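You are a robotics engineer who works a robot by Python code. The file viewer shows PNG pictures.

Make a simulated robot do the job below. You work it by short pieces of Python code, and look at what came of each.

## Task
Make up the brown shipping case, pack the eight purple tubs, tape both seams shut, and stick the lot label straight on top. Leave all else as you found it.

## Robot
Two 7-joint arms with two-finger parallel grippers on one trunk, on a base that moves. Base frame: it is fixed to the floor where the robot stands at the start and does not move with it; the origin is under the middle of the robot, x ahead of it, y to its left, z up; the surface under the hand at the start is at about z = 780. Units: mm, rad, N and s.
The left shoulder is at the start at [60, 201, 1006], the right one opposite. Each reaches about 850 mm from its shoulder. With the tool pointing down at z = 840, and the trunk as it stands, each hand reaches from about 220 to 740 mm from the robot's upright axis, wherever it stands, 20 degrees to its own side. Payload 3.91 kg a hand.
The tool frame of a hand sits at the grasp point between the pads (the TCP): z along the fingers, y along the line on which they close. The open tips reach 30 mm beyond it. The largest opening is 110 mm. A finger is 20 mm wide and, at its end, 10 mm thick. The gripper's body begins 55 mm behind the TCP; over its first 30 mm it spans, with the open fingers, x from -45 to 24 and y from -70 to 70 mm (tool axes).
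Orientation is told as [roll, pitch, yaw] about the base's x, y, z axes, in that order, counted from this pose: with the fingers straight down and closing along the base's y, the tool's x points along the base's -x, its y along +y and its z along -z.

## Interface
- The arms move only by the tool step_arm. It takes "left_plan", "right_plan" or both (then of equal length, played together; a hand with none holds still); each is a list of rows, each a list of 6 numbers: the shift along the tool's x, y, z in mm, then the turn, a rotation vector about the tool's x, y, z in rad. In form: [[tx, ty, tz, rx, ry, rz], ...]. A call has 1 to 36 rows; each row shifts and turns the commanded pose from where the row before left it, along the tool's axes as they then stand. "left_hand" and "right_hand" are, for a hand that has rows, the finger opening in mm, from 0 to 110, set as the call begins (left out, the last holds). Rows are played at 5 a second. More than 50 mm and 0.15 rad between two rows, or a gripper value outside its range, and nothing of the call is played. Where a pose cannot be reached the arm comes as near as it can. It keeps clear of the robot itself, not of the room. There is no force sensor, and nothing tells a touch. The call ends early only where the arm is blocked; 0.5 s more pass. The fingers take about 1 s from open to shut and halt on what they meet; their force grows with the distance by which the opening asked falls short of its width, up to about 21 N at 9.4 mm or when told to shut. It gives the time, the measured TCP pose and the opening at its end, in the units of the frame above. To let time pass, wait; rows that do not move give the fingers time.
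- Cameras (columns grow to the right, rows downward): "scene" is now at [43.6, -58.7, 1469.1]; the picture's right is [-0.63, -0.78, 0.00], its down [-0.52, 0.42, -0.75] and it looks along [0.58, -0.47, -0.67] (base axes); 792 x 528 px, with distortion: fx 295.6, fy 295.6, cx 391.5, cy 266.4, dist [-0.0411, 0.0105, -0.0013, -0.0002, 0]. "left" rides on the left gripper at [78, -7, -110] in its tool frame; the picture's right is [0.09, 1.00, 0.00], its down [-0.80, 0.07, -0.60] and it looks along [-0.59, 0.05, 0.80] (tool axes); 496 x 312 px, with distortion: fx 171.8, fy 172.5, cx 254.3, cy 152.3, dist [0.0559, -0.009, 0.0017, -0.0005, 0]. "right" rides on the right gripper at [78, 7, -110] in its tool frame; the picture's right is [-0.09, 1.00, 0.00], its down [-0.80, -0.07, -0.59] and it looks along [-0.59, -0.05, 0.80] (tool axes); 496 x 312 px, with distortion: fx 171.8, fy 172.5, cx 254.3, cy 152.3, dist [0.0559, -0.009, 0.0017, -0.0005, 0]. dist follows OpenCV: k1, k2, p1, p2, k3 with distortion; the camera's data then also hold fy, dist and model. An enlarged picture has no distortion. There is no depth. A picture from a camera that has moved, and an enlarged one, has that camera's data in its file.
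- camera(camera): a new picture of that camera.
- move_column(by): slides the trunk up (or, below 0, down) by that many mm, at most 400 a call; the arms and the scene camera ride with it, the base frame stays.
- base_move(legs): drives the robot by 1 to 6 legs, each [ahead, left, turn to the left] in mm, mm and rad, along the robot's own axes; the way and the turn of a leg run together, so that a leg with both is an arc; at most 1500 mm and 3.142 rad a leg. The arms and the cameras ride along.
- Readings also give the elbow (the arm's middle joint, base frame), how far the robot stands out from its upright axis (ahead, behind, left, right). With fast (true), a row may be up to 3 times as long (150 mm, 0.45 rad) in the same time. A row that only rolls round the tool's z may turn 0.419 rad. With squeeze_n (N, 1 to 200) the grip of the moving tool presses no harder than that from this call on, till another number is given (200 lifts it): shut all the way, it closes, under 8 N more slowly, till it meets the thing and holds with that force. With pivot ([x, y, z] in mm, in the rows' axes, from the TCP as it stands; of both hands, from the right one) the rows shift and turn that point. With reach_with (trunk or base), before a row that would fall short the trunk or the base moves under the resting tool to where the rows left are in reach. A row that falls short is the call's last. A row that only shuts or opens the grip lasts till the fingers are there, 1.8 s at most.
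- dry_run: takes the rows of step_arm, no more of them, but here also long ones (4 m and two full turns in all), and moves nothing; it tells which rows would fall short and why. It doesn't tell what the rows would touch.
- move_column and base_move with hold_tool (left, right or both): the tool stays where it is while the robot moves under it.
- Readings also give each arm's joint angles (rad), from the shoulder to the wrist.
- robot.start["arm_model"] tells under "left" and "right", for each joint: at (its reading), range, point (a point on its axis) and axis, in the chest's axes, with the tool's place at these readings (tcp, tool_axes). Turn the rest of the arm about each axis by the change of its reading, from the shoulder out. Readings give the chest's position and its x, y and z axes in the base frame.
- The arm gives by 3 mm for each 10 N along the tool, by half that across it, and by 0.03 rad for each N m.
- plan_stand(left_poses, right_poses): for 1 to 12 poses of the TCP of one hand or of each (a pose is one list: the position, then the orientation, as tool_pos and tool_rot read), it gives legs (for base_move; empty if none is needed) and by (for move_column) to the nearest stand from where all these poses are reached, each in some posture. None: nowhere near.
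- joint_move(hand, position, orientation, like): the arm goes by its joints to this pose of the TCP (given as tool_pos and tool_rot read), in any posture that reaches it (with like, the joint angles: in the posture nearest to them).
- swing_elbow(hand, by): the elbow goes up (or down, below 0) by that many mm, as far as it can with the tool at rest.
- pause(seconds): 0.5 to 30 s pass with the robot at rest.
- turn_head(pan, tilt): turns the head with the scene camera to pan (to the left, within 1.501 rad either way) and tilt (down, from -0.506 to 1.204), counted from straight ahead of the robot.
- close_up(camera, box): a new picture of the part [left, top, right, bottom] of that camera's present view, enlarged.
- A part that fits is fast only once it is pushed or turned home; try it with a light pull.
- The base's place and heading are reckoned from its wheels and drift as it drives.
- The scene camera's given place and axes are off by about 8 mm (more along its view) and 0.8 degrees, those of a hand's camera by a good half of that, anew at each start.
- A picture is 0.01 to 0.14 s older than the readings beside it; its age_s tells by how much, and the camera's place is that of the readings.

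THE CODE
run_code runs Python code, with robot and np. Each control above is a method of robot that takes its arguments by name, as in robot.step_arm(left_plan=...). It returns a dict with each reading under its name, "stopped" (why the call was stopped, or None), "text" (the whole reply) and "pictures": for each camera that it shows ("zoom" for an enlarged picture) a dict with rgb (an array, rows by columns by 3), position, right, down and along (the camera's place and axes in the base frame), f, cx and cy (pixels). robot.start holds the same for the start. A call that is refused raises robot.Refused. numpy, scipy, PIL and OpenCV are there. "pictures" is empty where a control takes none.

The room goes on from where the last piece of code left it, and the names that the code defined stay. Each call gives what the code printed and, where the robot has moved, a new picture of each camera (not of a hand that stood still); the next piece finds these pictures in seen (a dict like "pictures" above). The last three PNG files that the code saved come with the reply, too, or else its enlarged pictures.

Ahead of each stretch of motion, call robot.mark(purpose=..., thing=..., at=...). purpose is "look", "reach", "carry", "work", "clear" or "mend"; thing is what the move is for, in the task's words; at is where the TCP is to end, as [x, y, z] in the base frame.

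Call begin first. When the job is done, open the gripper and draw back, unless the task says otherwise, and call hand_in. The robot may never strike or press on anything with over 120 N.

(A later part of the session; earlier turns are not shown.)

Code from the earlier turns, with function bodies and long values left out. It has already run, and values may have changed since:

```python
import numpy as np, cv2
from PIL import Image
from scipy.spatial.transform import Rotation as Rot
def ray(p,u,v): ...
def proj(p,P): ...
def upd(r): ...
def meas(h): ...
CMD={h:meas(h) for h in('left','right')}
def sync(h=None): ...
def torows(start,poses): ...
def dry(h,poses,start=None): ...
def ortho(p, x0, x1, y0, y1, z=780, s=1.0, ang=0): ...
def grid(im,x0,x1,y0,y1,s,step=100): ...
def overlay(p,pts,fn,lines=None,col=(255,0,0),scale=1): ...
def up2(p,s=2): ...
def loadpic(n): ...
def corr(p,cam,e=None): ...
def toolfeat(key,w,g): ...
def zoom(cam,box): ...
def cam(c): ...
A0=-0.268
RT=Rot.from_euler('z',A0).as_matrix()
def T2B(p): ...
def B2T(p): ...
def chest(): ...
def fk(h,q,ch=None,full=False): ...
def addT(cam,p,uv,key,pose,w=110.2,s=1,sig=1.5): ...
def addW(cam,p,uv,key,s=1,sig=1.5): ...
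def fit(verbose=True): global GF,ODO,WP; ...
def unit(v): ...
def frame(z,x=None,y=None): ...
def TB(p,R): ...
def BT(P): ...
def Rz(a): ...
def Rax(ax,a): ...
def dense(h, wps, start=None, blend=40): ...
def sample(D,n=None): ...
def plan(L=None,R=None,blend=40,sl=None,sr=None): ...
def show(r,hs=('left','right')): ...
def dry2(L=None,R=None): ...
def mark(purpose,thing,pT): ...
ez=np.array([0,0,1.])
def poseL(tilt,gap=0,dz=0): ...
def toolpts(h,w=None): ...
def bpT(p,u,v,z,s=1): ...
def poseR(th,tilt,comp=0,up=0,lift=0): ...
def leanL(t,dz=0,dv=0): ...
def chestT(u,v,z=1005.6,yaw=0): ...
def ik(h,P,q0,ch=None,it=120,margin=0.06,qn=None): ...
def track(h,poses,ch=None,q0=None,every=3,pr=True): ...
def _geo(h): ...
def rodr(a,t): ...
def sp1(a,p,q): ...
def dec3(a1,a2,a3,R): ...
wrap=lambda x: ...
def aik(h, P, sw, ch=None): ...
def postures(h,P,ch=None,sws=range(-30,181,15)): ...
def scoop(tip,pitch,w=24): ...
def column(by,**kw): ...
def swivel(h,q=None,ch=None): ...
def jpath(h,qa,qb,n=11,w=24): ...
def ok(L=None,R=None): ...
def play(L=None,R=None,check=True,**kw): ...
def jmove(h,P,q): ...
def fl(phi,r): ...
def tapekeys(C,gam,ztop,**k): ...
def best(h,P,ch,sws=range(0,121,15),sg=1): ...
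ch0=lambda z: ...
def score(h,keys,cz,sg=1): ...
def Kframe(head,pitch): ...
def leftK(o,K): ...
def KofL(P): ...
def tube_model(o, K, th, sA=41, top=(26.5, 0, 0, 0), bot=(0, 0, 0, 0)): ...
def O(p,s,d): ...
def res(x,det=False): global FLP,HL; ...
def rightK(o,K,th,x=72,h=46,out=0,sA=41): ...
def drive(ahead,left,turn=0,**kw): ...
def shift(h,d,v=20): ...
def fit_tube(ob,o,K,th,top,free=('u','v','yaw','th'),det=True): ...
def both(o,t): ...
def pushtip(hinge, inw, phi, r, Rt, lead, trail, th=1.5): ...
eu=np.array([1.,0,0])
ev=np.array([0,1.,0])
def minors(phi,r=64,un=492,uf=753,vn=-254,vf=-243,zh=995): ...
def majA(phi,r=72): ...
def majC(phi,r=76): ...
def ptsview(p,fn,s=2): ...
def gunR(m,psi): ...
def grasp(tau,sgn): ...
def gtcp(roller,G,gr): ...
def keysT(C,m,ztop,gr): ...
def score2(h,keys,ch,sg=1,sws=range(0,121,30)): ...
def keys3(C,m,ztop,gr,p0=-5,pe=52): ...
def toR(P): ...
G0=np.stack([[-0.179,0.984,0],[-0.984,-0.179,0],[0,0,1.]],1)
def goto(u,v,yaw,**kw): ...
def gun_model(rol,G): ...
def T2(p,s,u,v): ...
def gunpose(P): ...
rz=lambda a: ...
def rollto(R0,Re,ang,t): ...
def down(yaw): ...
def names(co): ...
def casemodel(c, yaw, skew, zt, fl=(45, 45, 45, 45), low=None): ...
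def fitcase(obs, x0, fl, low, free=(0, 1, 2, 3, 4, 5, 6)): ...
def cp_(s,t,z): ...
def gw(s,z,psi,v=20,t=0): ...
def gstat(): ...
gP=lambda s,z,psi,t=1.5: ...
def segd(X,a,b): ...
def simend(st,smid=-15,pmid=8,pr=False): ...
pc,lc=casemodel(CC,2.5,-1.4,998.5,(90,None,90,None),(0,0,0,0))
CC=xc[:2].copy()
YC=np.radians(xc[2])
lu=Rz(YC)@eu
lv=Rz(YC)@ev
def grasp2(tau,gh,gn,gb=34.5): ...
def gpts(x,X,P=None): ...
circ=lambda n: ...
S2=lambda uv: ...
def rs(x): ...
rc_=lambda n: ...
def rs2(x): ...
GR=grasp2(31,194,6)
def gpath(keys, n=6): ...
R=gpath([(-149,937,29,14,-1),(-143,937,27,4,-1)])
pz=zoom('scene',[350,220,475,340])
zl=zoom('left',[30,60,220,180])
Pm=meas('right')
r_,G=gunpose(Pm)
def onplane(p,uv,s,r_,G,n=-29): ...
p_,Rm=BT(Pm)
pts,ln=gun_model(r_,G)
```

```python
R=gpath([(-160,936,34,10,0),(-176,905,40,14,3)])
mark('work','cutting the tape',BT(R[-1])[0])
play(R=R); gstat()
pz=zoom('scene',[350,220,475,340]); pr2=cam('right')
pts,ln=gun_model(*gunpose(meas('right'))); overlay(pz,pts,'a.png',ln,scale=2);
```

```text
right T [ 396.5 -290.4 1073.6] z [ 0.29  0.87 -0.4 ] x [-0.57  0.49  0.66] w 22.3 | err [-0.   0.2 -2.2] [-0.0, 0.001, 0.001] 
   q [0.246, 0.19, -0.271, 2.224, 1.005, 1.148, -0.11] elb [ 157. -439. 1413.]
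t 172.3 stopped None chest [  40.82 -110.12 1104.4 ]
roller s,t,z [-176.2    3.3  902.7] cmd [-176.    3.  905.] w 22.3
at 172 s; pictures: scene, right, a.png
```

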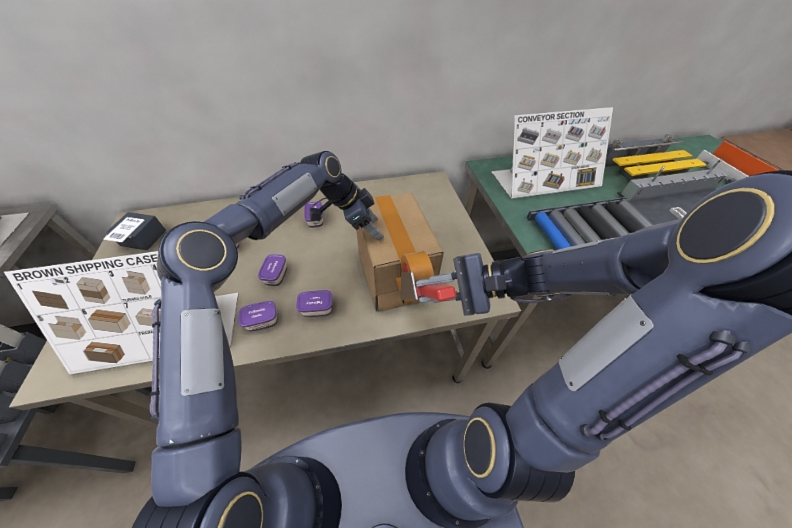

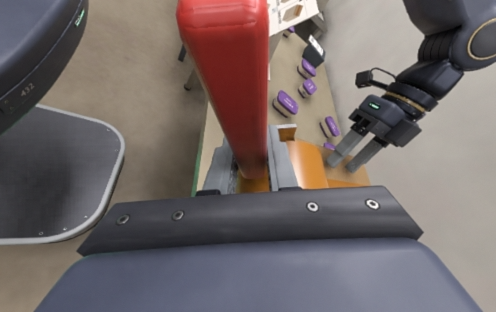

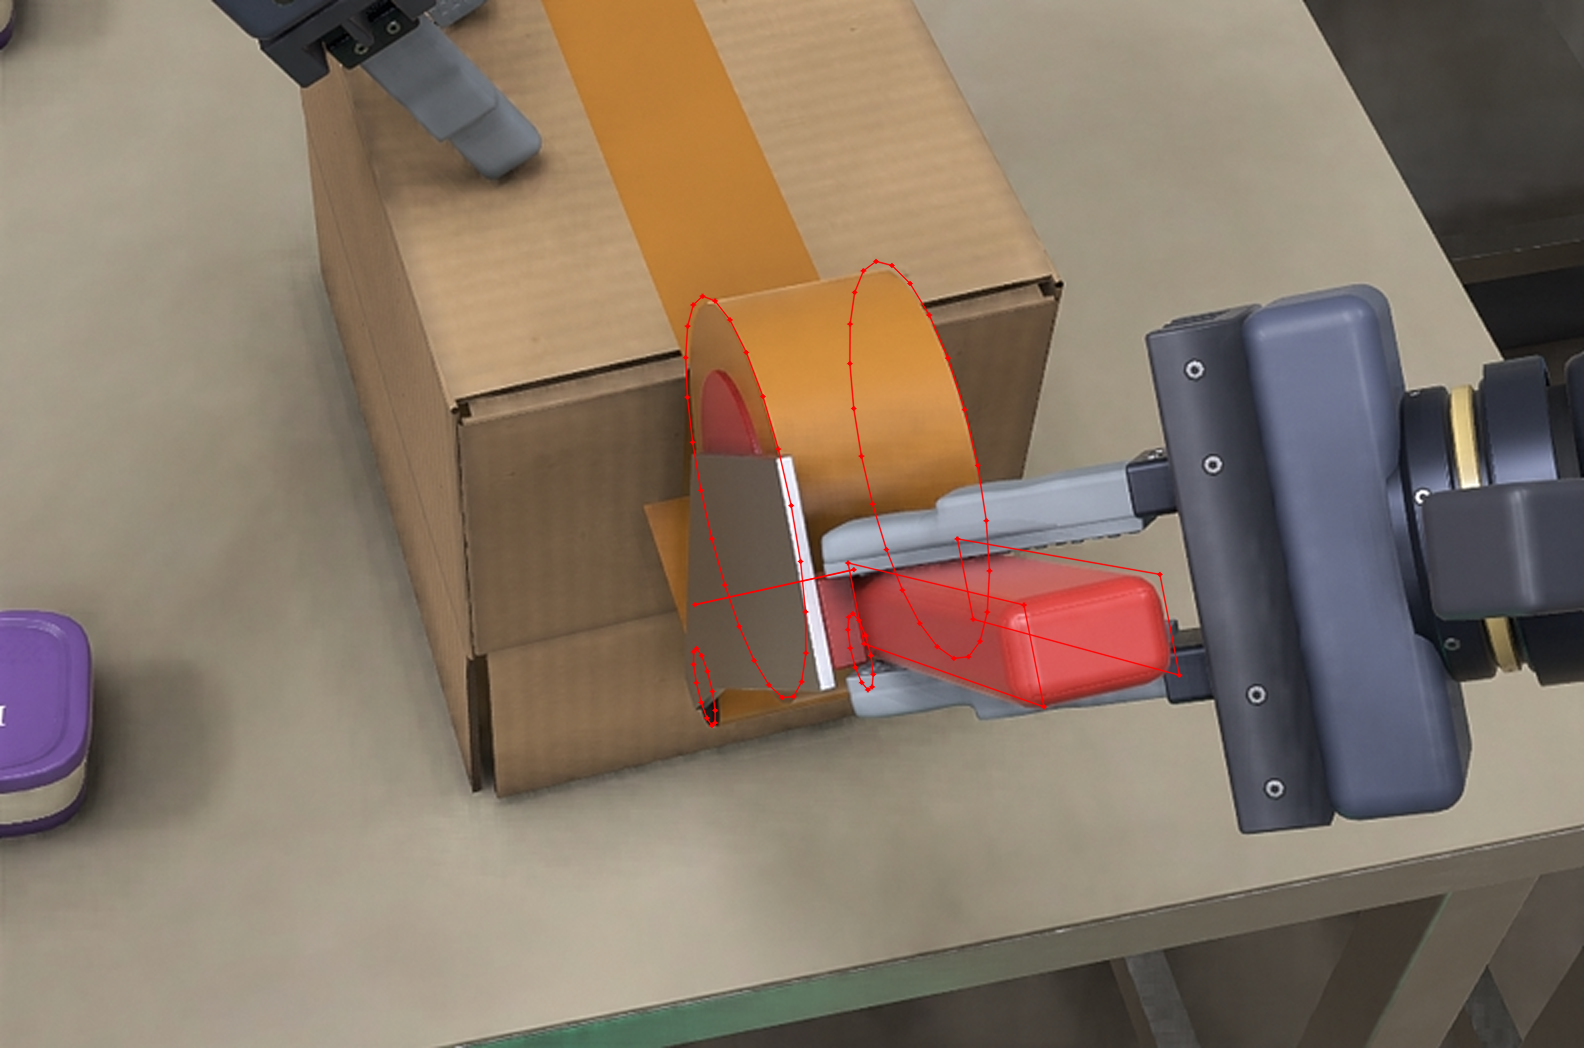

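```python
R=gpath([(-162,890,47,16,5),(-150,875,51,10,7)])
mark('work','cutting the tape',BT(R[-1])[0])
play(R=R); gstat()
pz=zoom('scene',[350,230,475,350]); pr2=cam('right')
Image.fromarray(cv2.resize(pz['rgb'],None,fx=2,fy=2,interpolation=cv2.INTER_CUBIC)).save('a.png')
```

```text
right T [ 392.7 -286.5 1021.7] z [ 0.36  0.87 -0.32] x [-0.69  0.49  0.53] w 22.2 | err [ 1.1  0.3 -2.2] [-0.0, -0.008, -0.001] 
   q [0.363, 0.386, -0.264, 2.299, 1.192, 1.143, -0.637] elb [ 215. -461. 1382.]
t 174.0 stopped None chest [  40.82 -110.12 1104.4 ]
roller s,t,z [-147.7    7.   873.8] cmd [-150.    7.  875.] w 22.2
at 174 s; pictures: scene, right, a.png
```

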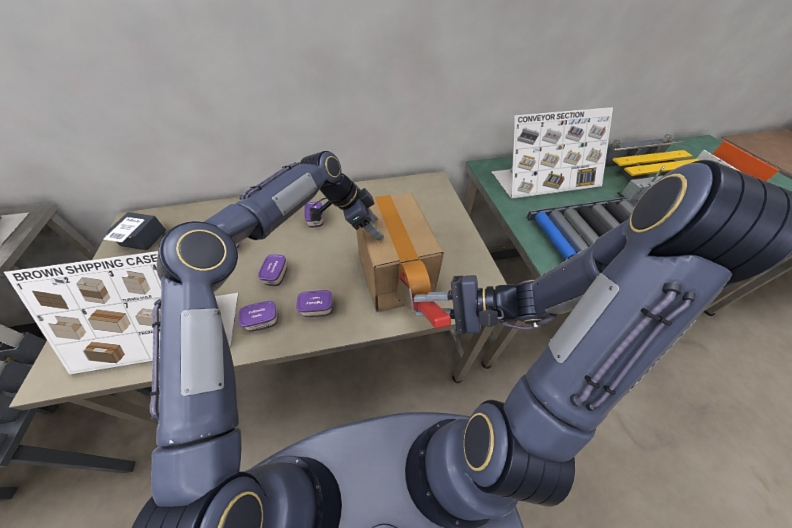

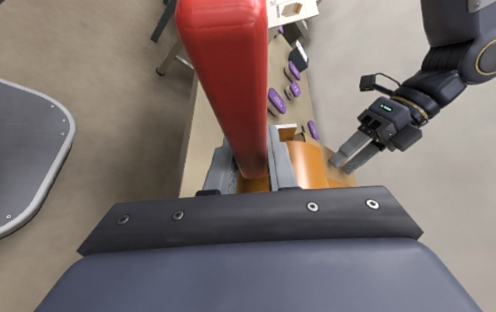

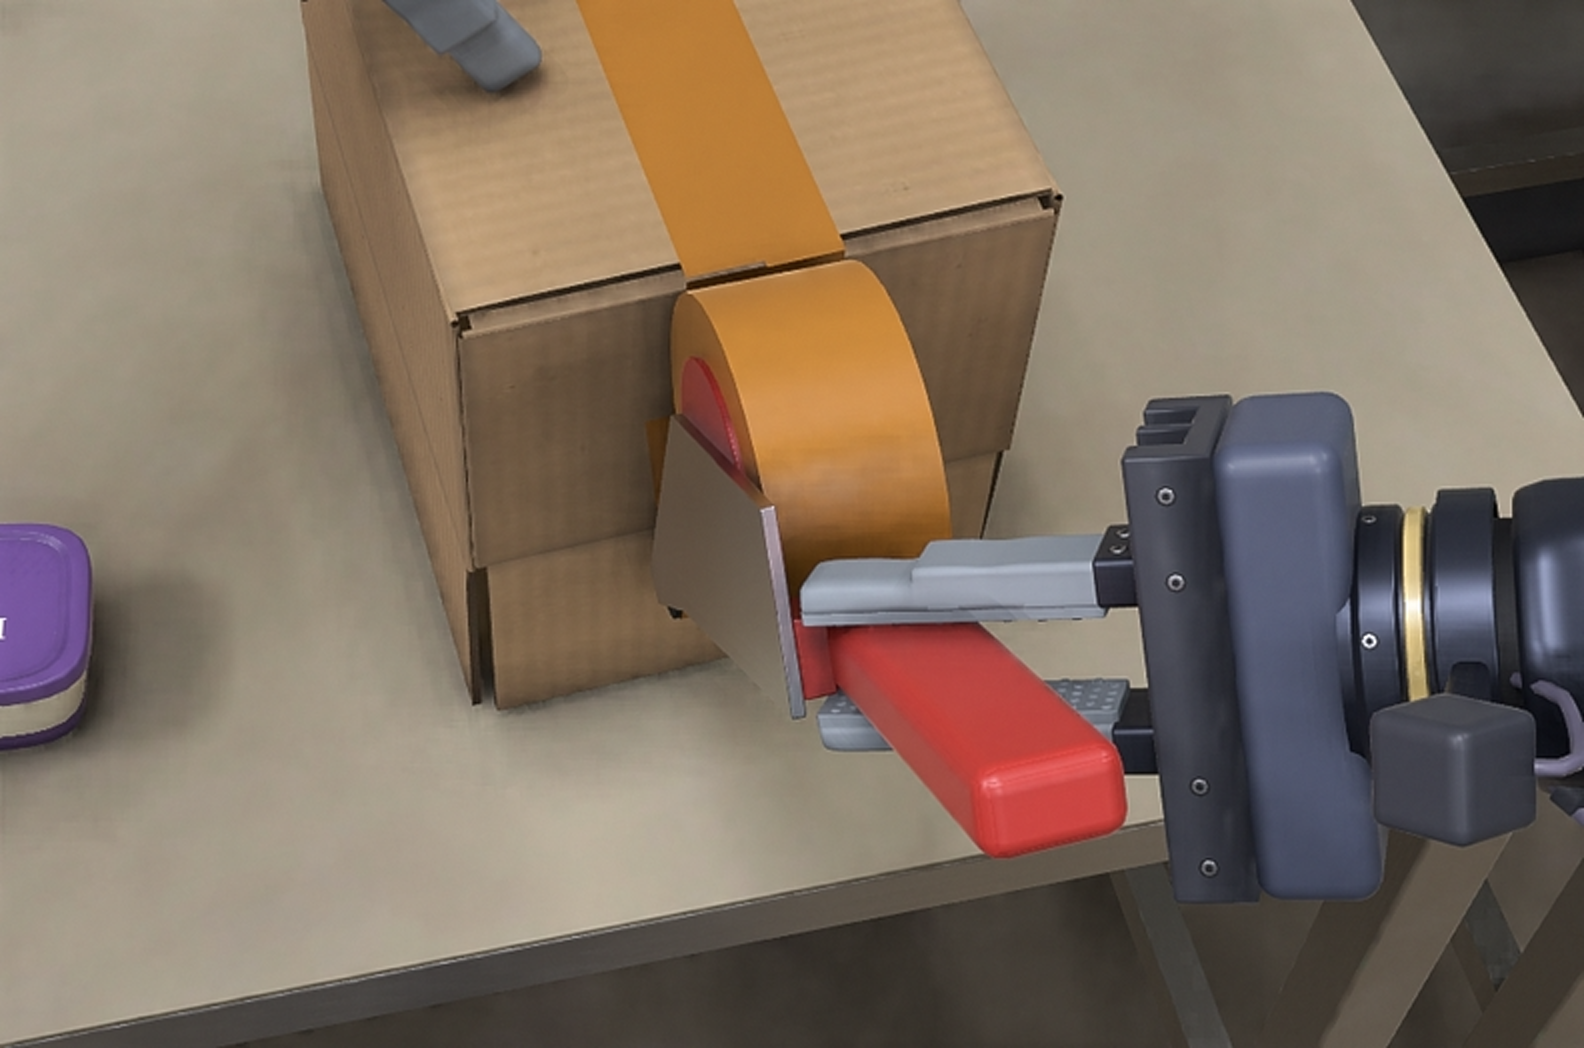

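```python
R=gpath([(-195,875,36,20,7),(-240,872,12,22,7)])
mark('work','cutting the tape',BT(R[-1])[0])
play(R=R); gstat()
pz=zoom('scene',[340,230,485,400]); pr2=cam('right')
Image.fromarray(cv2.resize(pz['rgb'],None,fx=2,fy=2,interpolation=cv2.INTER_CUBIC)).save('a.png')
```

```text
right T [ 425.  -284.8 1067.5] z [ 0.07  0.86 -0.51] x [-0.21  0.51  0.83] w 21.7 | err [ 0.9  0.5 -1.4] [-0.003, -0.011, 0.001] 
   q [0.113, 0.311, -0.284, 2.007, 0.808, 1.213, 0.539] elb [ 197. -435. 1404.]
t 176.5 stopped None chest [  41.01 -110.07 1104.4 ]
roller s,t,z [-236.9    6.7  870.6] cmd [-240.    7.  872.] w 21.7
at 176 s; pictures: scene, right, a.png
```

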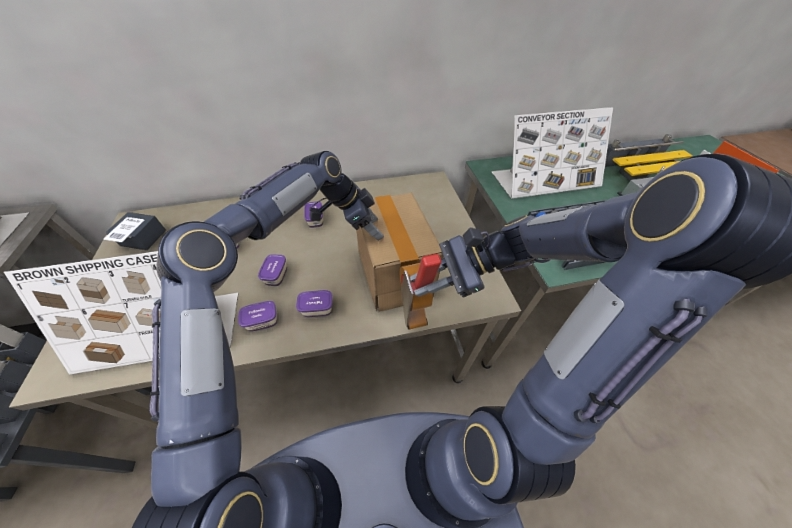

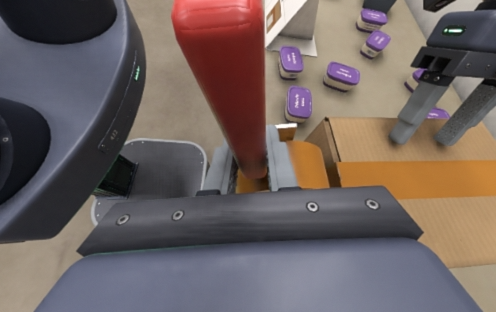

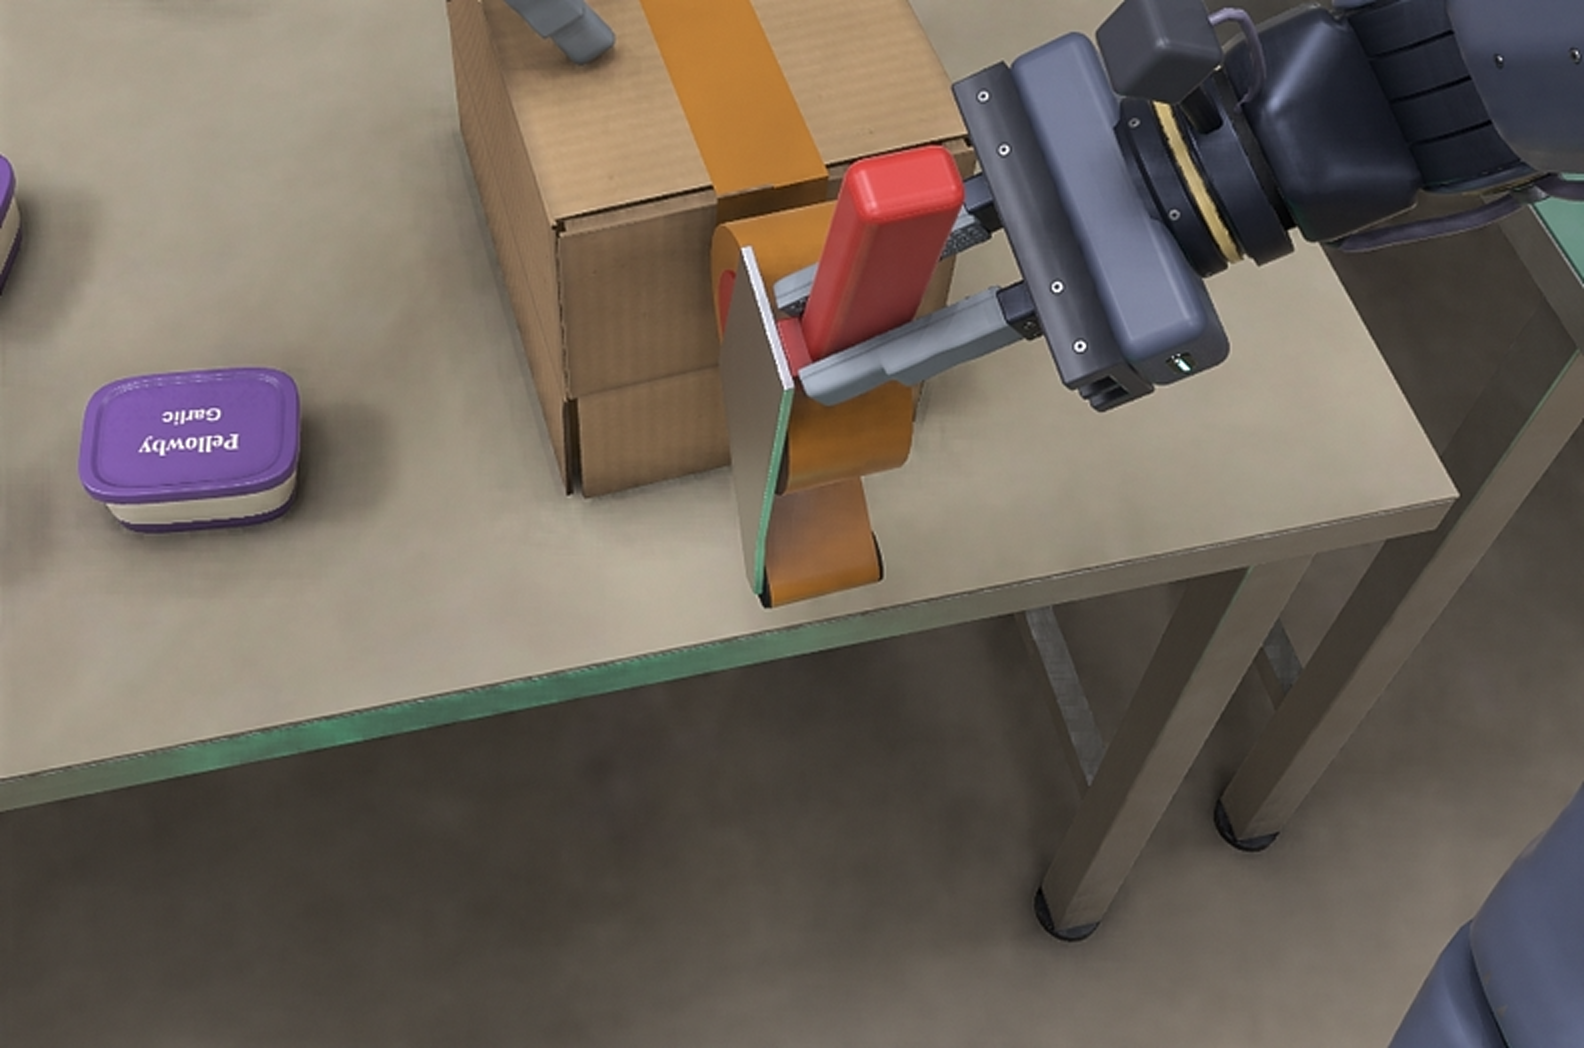

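```python
z1=zoom('right',[230,100,380,195]); z2=zoom('left',[0,40,200,200]); z3=zoom('scene',[385,255,435,335])
Image.fromarray(np.hstack([z1['rgb'],z2['rgb']])).resize((1984,624),Image.BICUBIC).save('a.png'); Image.fromarray(z3['rgb']).save('b.png')
print(proj(z3,T2B(cp_(-130,35,933))),proj(z1,T2B(cp_(-130,35,933))))
```

```text
[[301.31 156.76]] [[270.91 221.54]]
at 176 s; pictures: a.png, b.png
```

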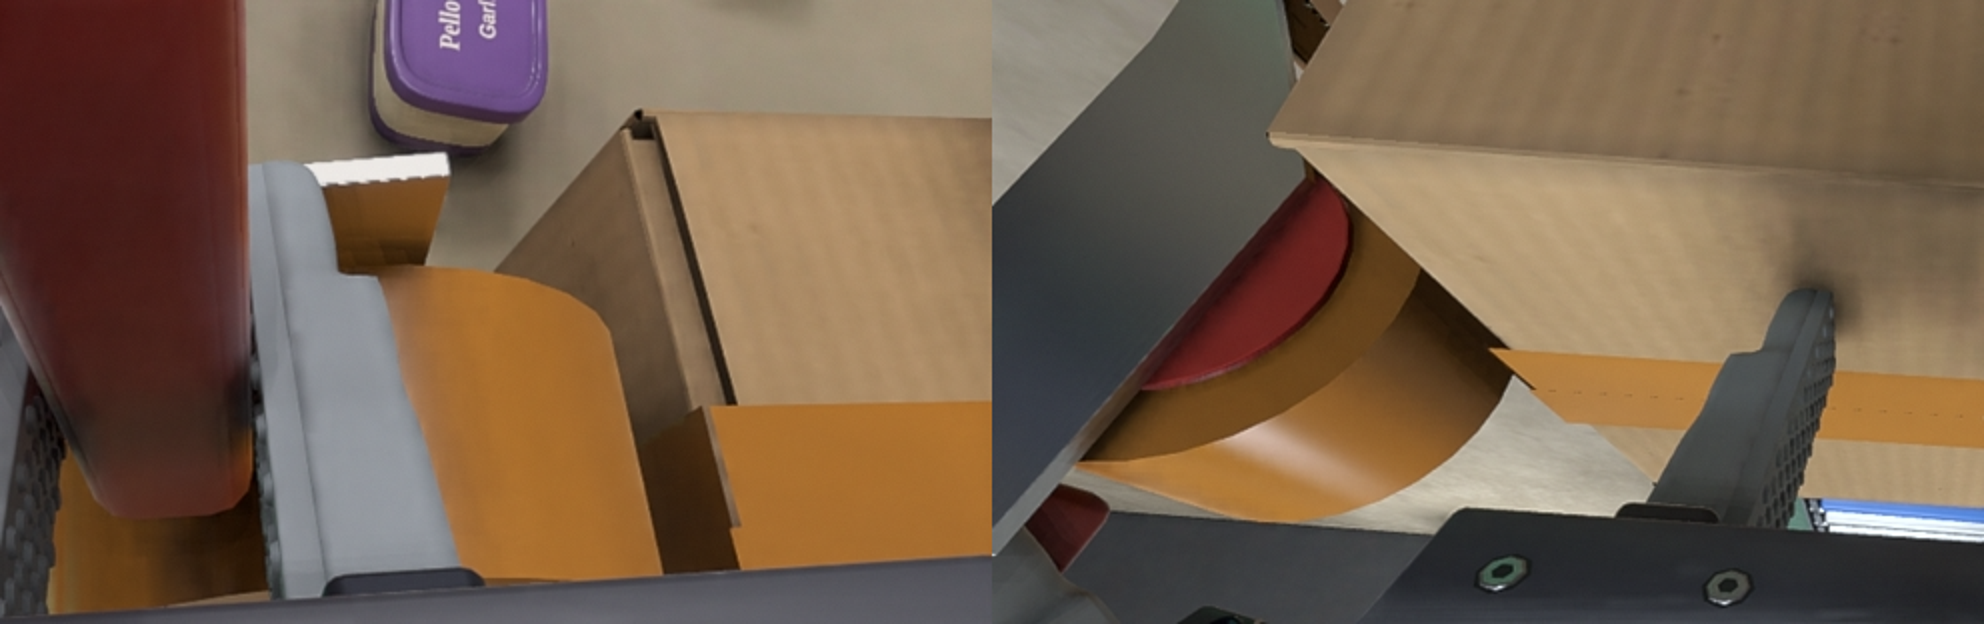

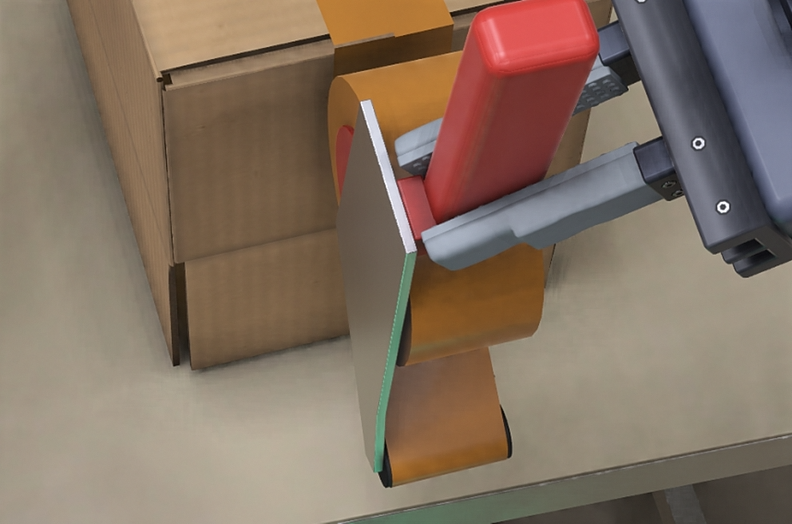

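```python
z2=zoom('left',[20,0,130,70]); Image.fromarray(z2['rgb']).resize((1488,936),Image.BICUBIC).save('a.png')
```

```text
at 176 s; pictures: a.png
```

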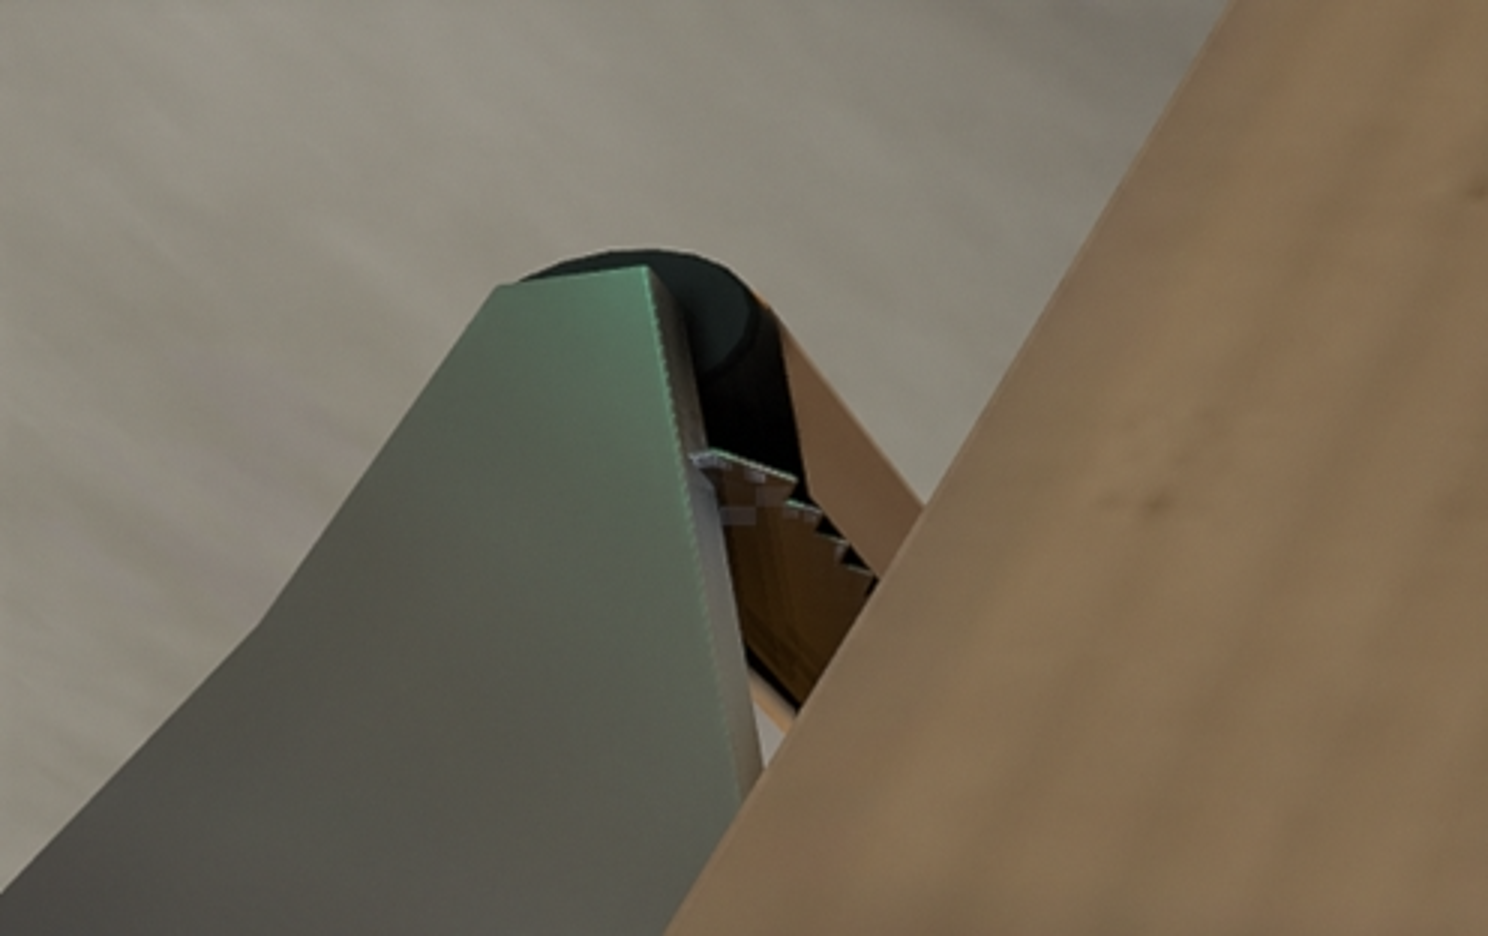

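```python
def flipP(h,c,al,gap=0,tilt=0,yaw=None):
    # c: axis point (T); al: camera direction angle, 0 = toward the robot, 90 = up, 180 = far side
    y_=YC if yaw is None else yaw; l_=Rz(y_)@eu; w_=Rz(y_)@ev*(1 if h=='left' else -1); al=np.radians(al); tl=np.radians(tilt)
    z_=-w_*np.cos(tl)-ez*np.sin(tl); up_=-w_*np.sin(tl)+ez*np.cos(tl)
    return np.array(c,float)+w_*(91.5+gap)-z_*30,frame(z_,x=-l_*np.cos(al)+up_*np.sin(al))
Pg=TB(*gtcp([1010,-107,809.3],G0,GR)); print(BT(Pg))
for st in[(292,-200,0.35),(300,-230,0.25),(310,-240,0.2),(280,-200,0.4)]:
    ch=chestT(st[0],st[1],1105,st[2]); print(st,'gun',best('right',Pg,ch)[:3])
    for h_ in('left','right'):
        for c_,al in[((672,-275,899),0),((672,-275,899),180),((730,-240,975),90),((700,-215,883),0),((700,-215,883),180)]:
            b=best(h_,TB(*flipP(h_,c_,al)),ch,sws=range(30,121,15)); print('  ',h_,c_,al,round(b[0],2),b[1],b[2])
```

```text
(array([1010.78, -304.07,  815.3 ]), array([[ 0.15, -0.98, -0.09],
       [-0.84, -0.18,  0.51],
       [-0.52,  0.  , -0.86]]))
(292, -200, 0.35) gun (np.float64(0.3290762616402545), 90, array([ 0.7 ,  1.53,  1.25,  0.55, -1.07,  1.4 , -1.62]))
   left (672, -275, 899) 0 0.73 30 [ 0.05  1.33  0.11  1.68  1.16  1.19 -1.29]
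   left (672, -275, 899) 180 0.73 30 [0.05 1.33 0.11 1.68 1.16 1.19 1.86]
   left (730, -240, 975) 90 0.77 45 [0.23 1.22 0.42 1.56 0.86 1.11 0.69]
   left (700, -215, 883) 0 0.71 30 [ 0.17  1.35  0.11  1.5   0.99  1.28 -1.14]
   left (700, -215, 883) 180 0.71 30 [0.17 1.35 0.11 1.5  0.99 1.28 2.  ]
   right (672, -275, 899) 0 0.63 45 [ 1.62  1.1   0.68  1.77  0.29  1.31 -0.96]
   right (672, -275, 899) 180 0.63 45 [1.62 1.1  0.68 1.77 0.29 1.31 2.19]
   right (730, -240, 975) 90 0.71 45 [1.46 0.93 0.73 1.8  0.5  1.29 0.71]
   right (700, -215, 883) 0 0.82 45 [ 1.42  1.15  0.58  1.77  0.43  1.18 -1.04]
   right (700, -215, 883) 180 0.82 45 [1.42 1.15 0.58 1.77 0.43 1.18 2.1 ]
(300, -230, 0.25) gun (np.float64(0.26908033430146966), 15, array([ 0.28,  1.45, -0.08,  0.45,  0.28,  1.28, -1.88]))
   left (672, -275, 899) 0 0.81 30 [ 0.24  1.25  0.11  1.77  1.08  1.19 -1.32]
   left (672, -275, 899) 180 0.81 30 [0.24 1.25 0.11 1.77 1.08 1.19 1.82]
   left (730, -240, 975) 90 0.79 45 [0.43 1.14 0.45 1.65 0.8  1.12 0.67]
   left (700, -215, 883) 0 0.74 45 [ 0.54  1.32  0.37  1.58  0.69  1.15 -1.03]
   left (700, -215, 883) 180 0.74 45 [0.54 1.32 0.37 1.58 0.69 1.15 2.11]
   right (672, -275, 899) 0 0.8 45 [ 1.4   1.11  0.6   1.83  0.38  1.21 -1.01]
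   right (672, -275, 899) 180 0.8 45 [1.4  1.11 0.6  1.83 0.38 1.21 2.13]
   right (730, -240, 975) 90 0.81 45 [1.23 0.94 0.65 1.84 0.59 1.2  0.66]
   right (700, -215, 883) 0 0.77 45 [ 1.18  1.16  0.5   1.81  0.55  1.1  -1.11]
   right (700, -215, 883) 180 0.77 45 [1.18 1.16 0.5  1.81 0.55 1.1  2.03]
(310, -240, 0.2) gun (np.float64(0.27437930961166096), 15, array([ 0.21,  1.47, -0.08,  0.46,  0.29,  1.26, -1.86]))
   left (672, -275, 899) 0 0.82 30 [ 0.34  1.21  0.11  1.83  1.04  1.18 -1.36]
   left (672, -275, 899) 180 0.82 30 [0.34 1.21 0.11 1.83 1.04 1.18 1.78]
   left (730, -240, 975) 90 0.78 45 [0.54 1.09 0.46 1.72 0.78 1.12 0.65]
   left (700, -215, 883) 0 0.78 45 [ 0.64  1.28  0.38  1.64  0.65  1.15 -1.05]
   left (700, -215, 883) 180 0.78 45 [0.64 1.28 0.38 1.64 0.65 1.15 2.09]
   right (672, -275, 899) 0 0.8 45 [ 1.32  1.11  0.56  1.86  0.41  1.17 -1.04]
   right (672, -275, 899) 180 0.8 45 [1.32 1.11 0.56 1.86 0.41 1.17 2.1 ]
   right (730, -240, 975) 90 0.79 45 [1.13 0.95 0.62 1.86 0.62 1.17 0.63]
   right (700, -215, 883) 0 0.79 30 [ 0.89  1.11  0.21  1.83  0.82  1.21 -1.32]
   right (700, -215, 883) 180 0.79 30 [0.89 1.11 0.21 1.83 0.82 1.21 1.82]
(280, -200, 0.4) gun (np.float64(0.2997498273375567), 15, array([ 0.49,  1.35, -0.05,  0.5 ,  0.27,  1.29, -1.95]))
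   left (672, -275, 899) 0 0.7 30 [-0.01  1.36  0.11  1.6   1.14  1.21 -1.22]
   left (672, -275, 899) 180 0.7 30 [-0.01  1.36  0.11  1.6   1.14  1.21  1.92]
   left (730, -240, 975) 90 0.79 45 [0.16 1.27 0.42 1.46 0.85 1.14 0.75]
   left (700, -215, 883) 0 0.66 30 [ 0.1   1.4   0.12  1.41  0.99  1.31 -1.08]
   left (700, -215, 883) 180 0.66 30 [0.1  1.4  0.12 1.41 0.99 1.31 2.06]
   right (672, -275, 899) 0 0.59 30 [ 1.49  1.    0.43  1.74  0.48  1.41 -1.14]
   right (672, -275, 899) 180 0.59 30 [1.49 1.   0.43 1.74 0.48 1.41 2.  ]
   right (730, -240, 975) 90 0.69 45 [1.52 0.93 0.76 1.77 0.5  1.31 0.72]
   right (700, -215, 883) 0 0.78 45 [ 1.48  1.14  0.61  1.75  0.42  1.2  -1.03]
   right (700, -215, 883) 180 0.78 45 [1.48 1.14 0.61 1.75 0.42 1.2  2.11]
at 176 s; pictures: none, as the robot has not moved
```

```python
def rel(P,st):
    # T pose P wanted at the stand st -> T pose now that rides there with the base
    c=B2T(chest()[0]); y0=np.arctan2(chest()[1][1,0],chest()[1][0,0])-A0; Q=Rz(y0-st[2])
    return (np.r_[c[:2],0]+Q@(np.array(P[0],float)-[st[0],st[1],0]),Q@P[1])
SF=(292,-200,0.35)
Pr=rel(gtcp([880,-262,1060],gunR(-lu,-8),GR),SF); Pl=rel(flipP('left',(672,-275,1040),0,gap=70,tilt=35),SF); print(Pr[0],Pl[0])
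Rc=BT(CMD['left'])[1]
L,R=plan(L=[(shift('left',[0,10,25])[0],Rc,15),Pl],R=[gw(-250,960,8,40,0),gw(-235,1060,0,45,-20),Pr])
track('left',L,every=6); track('right',R,every=6)
for P in R[::2]:
    X=B2T(gun_model(*gunpose(P))[0]); s_=(X-np.r_[CC,0])@lu; print(np.round(np.hypot(np.maximum(-130-s_,0),np.maximum(X[:,2]-999,0)).min()),end=' ')
ok(L,R)
```

```text
[ 626.59 -398.24 1247.31] [ 427.82 -136.1  1057.21]
0 [-0.16  1.19  0.58  0.78 -0.41  1.18 -1.  ] elb [ 410.   85. 1241.] wr [ 659. -101. 1215.] 
6 [ 0.04  0.91  0.62  1.35 -0.1   1.05 -0.45] elb [ 368.  172. 1296.] wr [ 581.  -39. 1209.] 
11 [ 0.29  0.7   0.69  1.85  0.28  0.83 -0.16] elb [ 310.  238. 1326.] wr [ 479.   24. 1175.] 
0 [ 0.08  0.26 -0.29  1.96  0.77  1.28  0.67] elb [ 184. -430. 1409.] wr [ 414. -464. 1200.] 
6 [ 0.01  0.29 -0.27  1.37  0.73  1.7   1.31] elb [ 194. -424. 1409.] wr [ 493. -497. 1356.] 
11 [ 0.18  0.67 -0.32  0.74  0.91  1.77  1.66] elb [ 304. -438. 1341.] wr [ 587. -570. 1352.] 
20.0 44.0 82.0 93.0 61.0 49.0
at 176 s; pictures: scene
```

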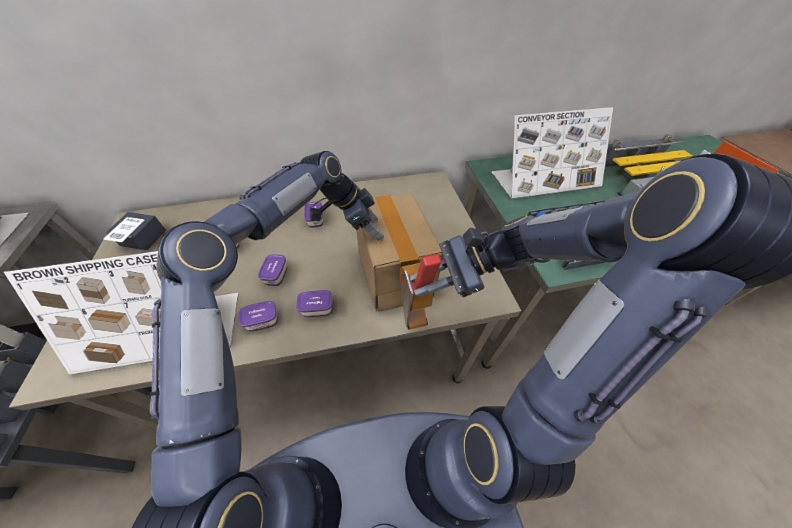

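```python
mark('carry','tape gun',Pr[0])
play(L,R,lw=30)
pz=zoom('scene',[350,180,475,320]); Image.fromarray(cv2.resize(pz['rgb'],None,fx=2,fy=2,interpolation=cv2.INTER_CUBIC)).save('a.png')
```

```text
left T [ 426.  -137.5 1055.6] z [-0.25 -0.78 -0.58] x [-0.95  0.31 -0.  ] w 30.3 | err [-1.8 -1.4 -1.6] [0.005, -0.002, 0.001] 
   q [0.276, 0.684, 0.667, 1.868, 0.3, 0.819, -0.182] elb [ 305.  233. 1330.]
right T [ 626.5 -401.  1244.3] z [ 0.2   0.84 -0.5 ] x [0.26 0.45 0.85] w 21.7 | err [-0.1 -2.8 -3. ] [0.005, -0.009, -0.002] 
   q [0.171, 0.656, -0.34, 0.775, 0.925, 1.759, 1.63] elb [ 300. -437. 1341.]
t 179.4 stopped None chest [  42.5  -109.45 1103.9 ]
at 179 s; pictures: scene, right, left, a.png
```

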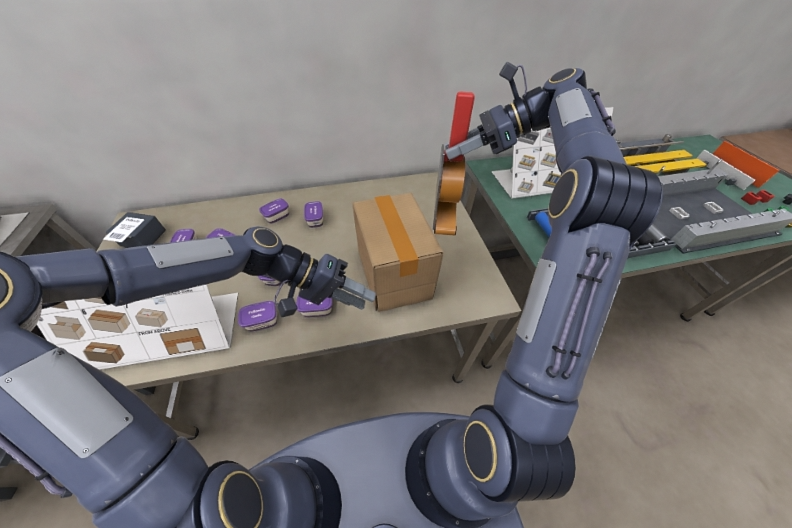

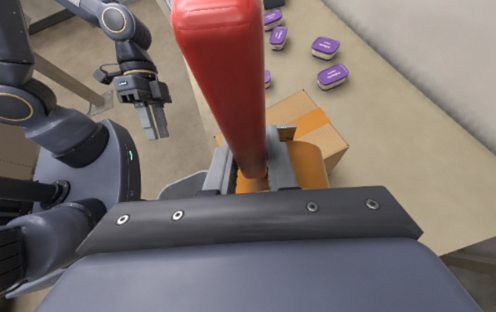

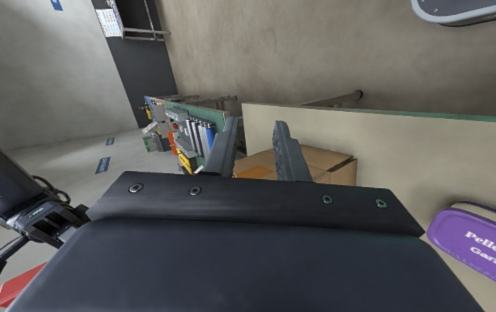

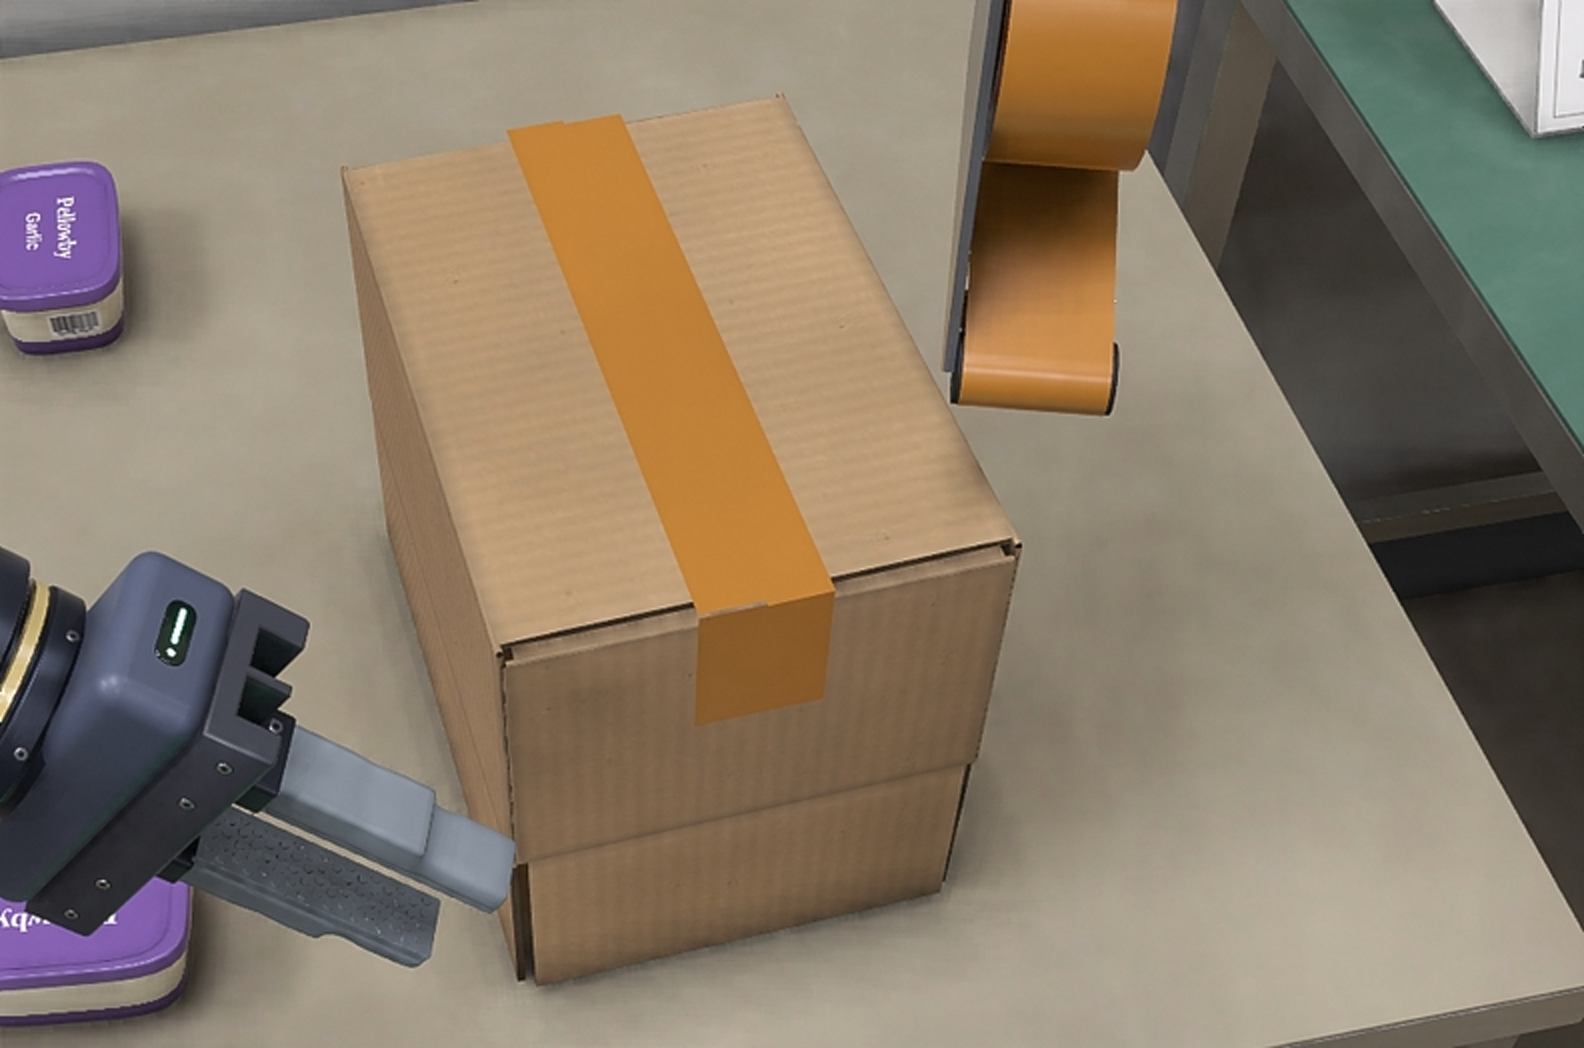

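```python
mark('carry','tape gun',gtcp([880,-262,1060],gunR(-lu,-8),GR)[0])
goto(*SF); r=upd(robot.turn_head(pan=-0.3,tilt=0.95))
ps=cam('scene'); pr2=cam('right')
pc,lc=casemodel(CC+lu*2,2.6,-0.7,998.5,(90,None,90,None),(0,0,0,0))
overlay(ps,pc,'a.png',lc,scale=2); z1=zoom('right',[100,80,340,230]); overlay(z1,pc,'r.png',lc,scale=2);
```

```text
left T [ 660.5  -93.5 1055.2] z [ 0.03 -0.82 -0.58] x [-1.   -0.03 -0.  ] w 30.3 | err [ 0.3 -0.3 -2. ] [0.005, -0.002, -0.005] 
   q [0.276, 0.684, 0.668, 1.868, 0.298, 0.822, -0.182] elb [ 420.  209. 1332.]
right T [ 938.6 -272.  1244.9] z [-0.1   0.85 -0.51] x [0.1  0.52 0.85] w 21.7 | err [ 1.5 -1.  -2.4] [-0.0, -0.004, -0.005] 
   q [0.166, 0.658, -0.344, 0.77, 0.918, 1.761, 1.637] elb [ 646. -420. 1345.]
t 181.6 stopped None chest [ 289.32 -200.86 1105.1 ]
heading 0.3440739476327712
Traceback (most recent call last):
  File "code133", line 4, in <module>
    pc,lc=casemodel(CC+lu*2,2.6,-0.7,998.5,(90,None,90,None),(0,0,0,0))
                    ~~^~~~~
ValueError: operands could not be broadcast together with shapes (2,) (3,)
at 183 s; pictures: scene, right, left
```

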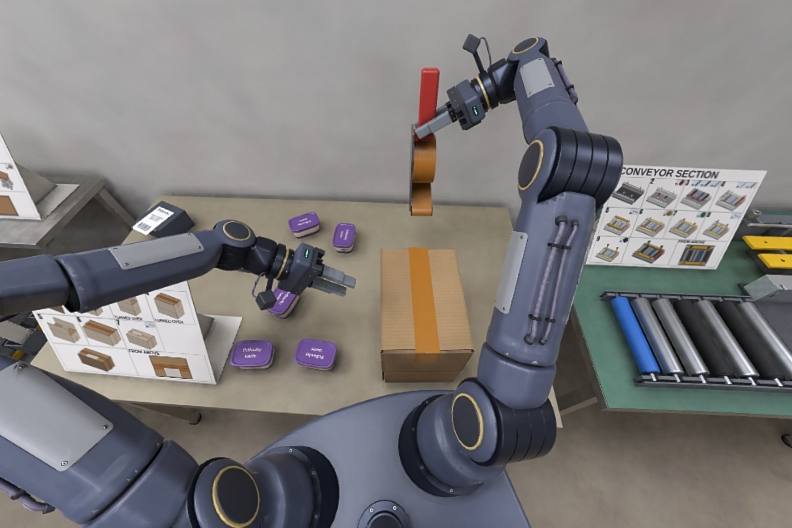

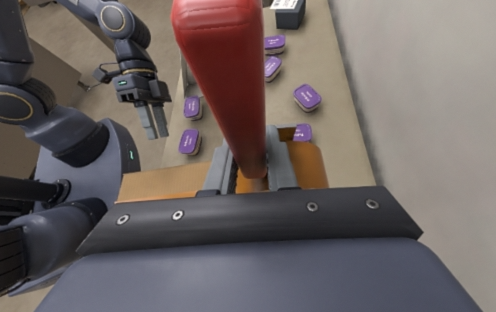

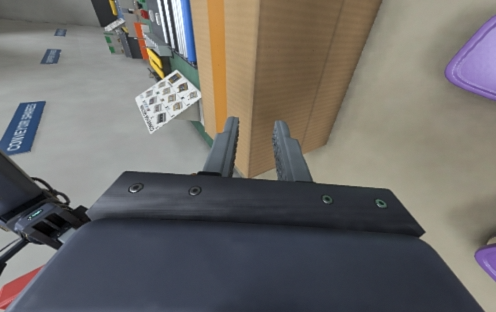

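```python
pz=zoom('scene',[330,220,510,400])
pc,lc=casemodel(CC+lu[:2]*2,2.6,-0.7,998.5,(90,None,90,None),(0,0,0,0)); overlay(pz,pc,'a.png',lc,scale=2)
Rs_=BT(CMD['right'])[1]; pe,Re=gtcp([1006,-107,809.3+55],G0,GR); print(Rot.from_matrix(Rs_.T@Re).as_rotvec(),pe)
ang=np.radians(-192)
wp=[(np.array([955,-278,1180]),rollto(Rs_,Re,ang,0.25)),(np.array([975,-288,1090]),rollto(Rs_,Re,ang,0.52)),(np.array([992,-298,980]),rollto(Rs_,Re,ang,0.8)),(pe,Re)]
L,R=plan(R=wp); print(len(R)); track('right',R,every=5)
for P in R[::2]:
    X=B2T(gun_model(*gunpose(P))[0]); print(X.min(0).round(),X.max(0).round())
ok(None,R)
```

```text
[-0.73 -0.    2.85] [1006.78 -304.07  870.3 ]
25
0 [ 0.18  0.68 -0.33  0.75  0.9   1.77  1.5 ] elb [ 652. -417. 1339.] wr [ 963. -445. 1344.] 
5 [ 0.21  0.74 -0.29  0.77  0.78  1.7   0.77] elb [ 665. -417. 1325.] wr [ 976. -439. 1307.] 
10 [ 0.25  0.82 -0.24  0.77  0.65  1.62  0.04] elb [ 684. -418. 1301.] wr [ 993. -433. 1257.] 
15 [ 0.3   0.92 -0.18  0.76  0.52  1.52 -0.68] elb [ 703. -419. 1271.] wr [1006. -425. 1197.] 
20 [ 0.35  1.04 -0.12  0.74  0.39  1.38 -1.37] elb [ 722. -420. 1231.] wr [1016. -417. 1125.] 
24 [ 0.39  1.22 -0.07  0.64  0.28  1.29 -1.92] elb [ 740. -416. 1172.] wr [1026. -408. 1046.] 
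[ 885. -299. 1031.] [1021. -234. 1336.]
[ 914. -307. 1005.] [1047. -225. 1315.]
[ 897. -308.  987.] [1068. -214. 1290.]
[ 885. -300.  976.] [1084. -201. 1258.]
[ 879. -314.  968.] [1106. -187. 1221.]
[ 879. -329.  965.] [1135. -175. 1181.]
[ 883. -345.  965.] [1154. -164. 1140.]
[ 891. -362.  959.] [1156. -154. 1106.]
[ 906. -377.  951.] [1146. -144. 1078.]
[ 926. -389.  940.] [1126. -123. 1044.]
[ 933. -397.  917.] [1096. -107. 1000.]
[ 919. -401.  881.] [1059.  -96.  946.]
[ 909. -404.  839.] [1032.  -95.  889.]
at 183 s; pictures: scene, a.png
```

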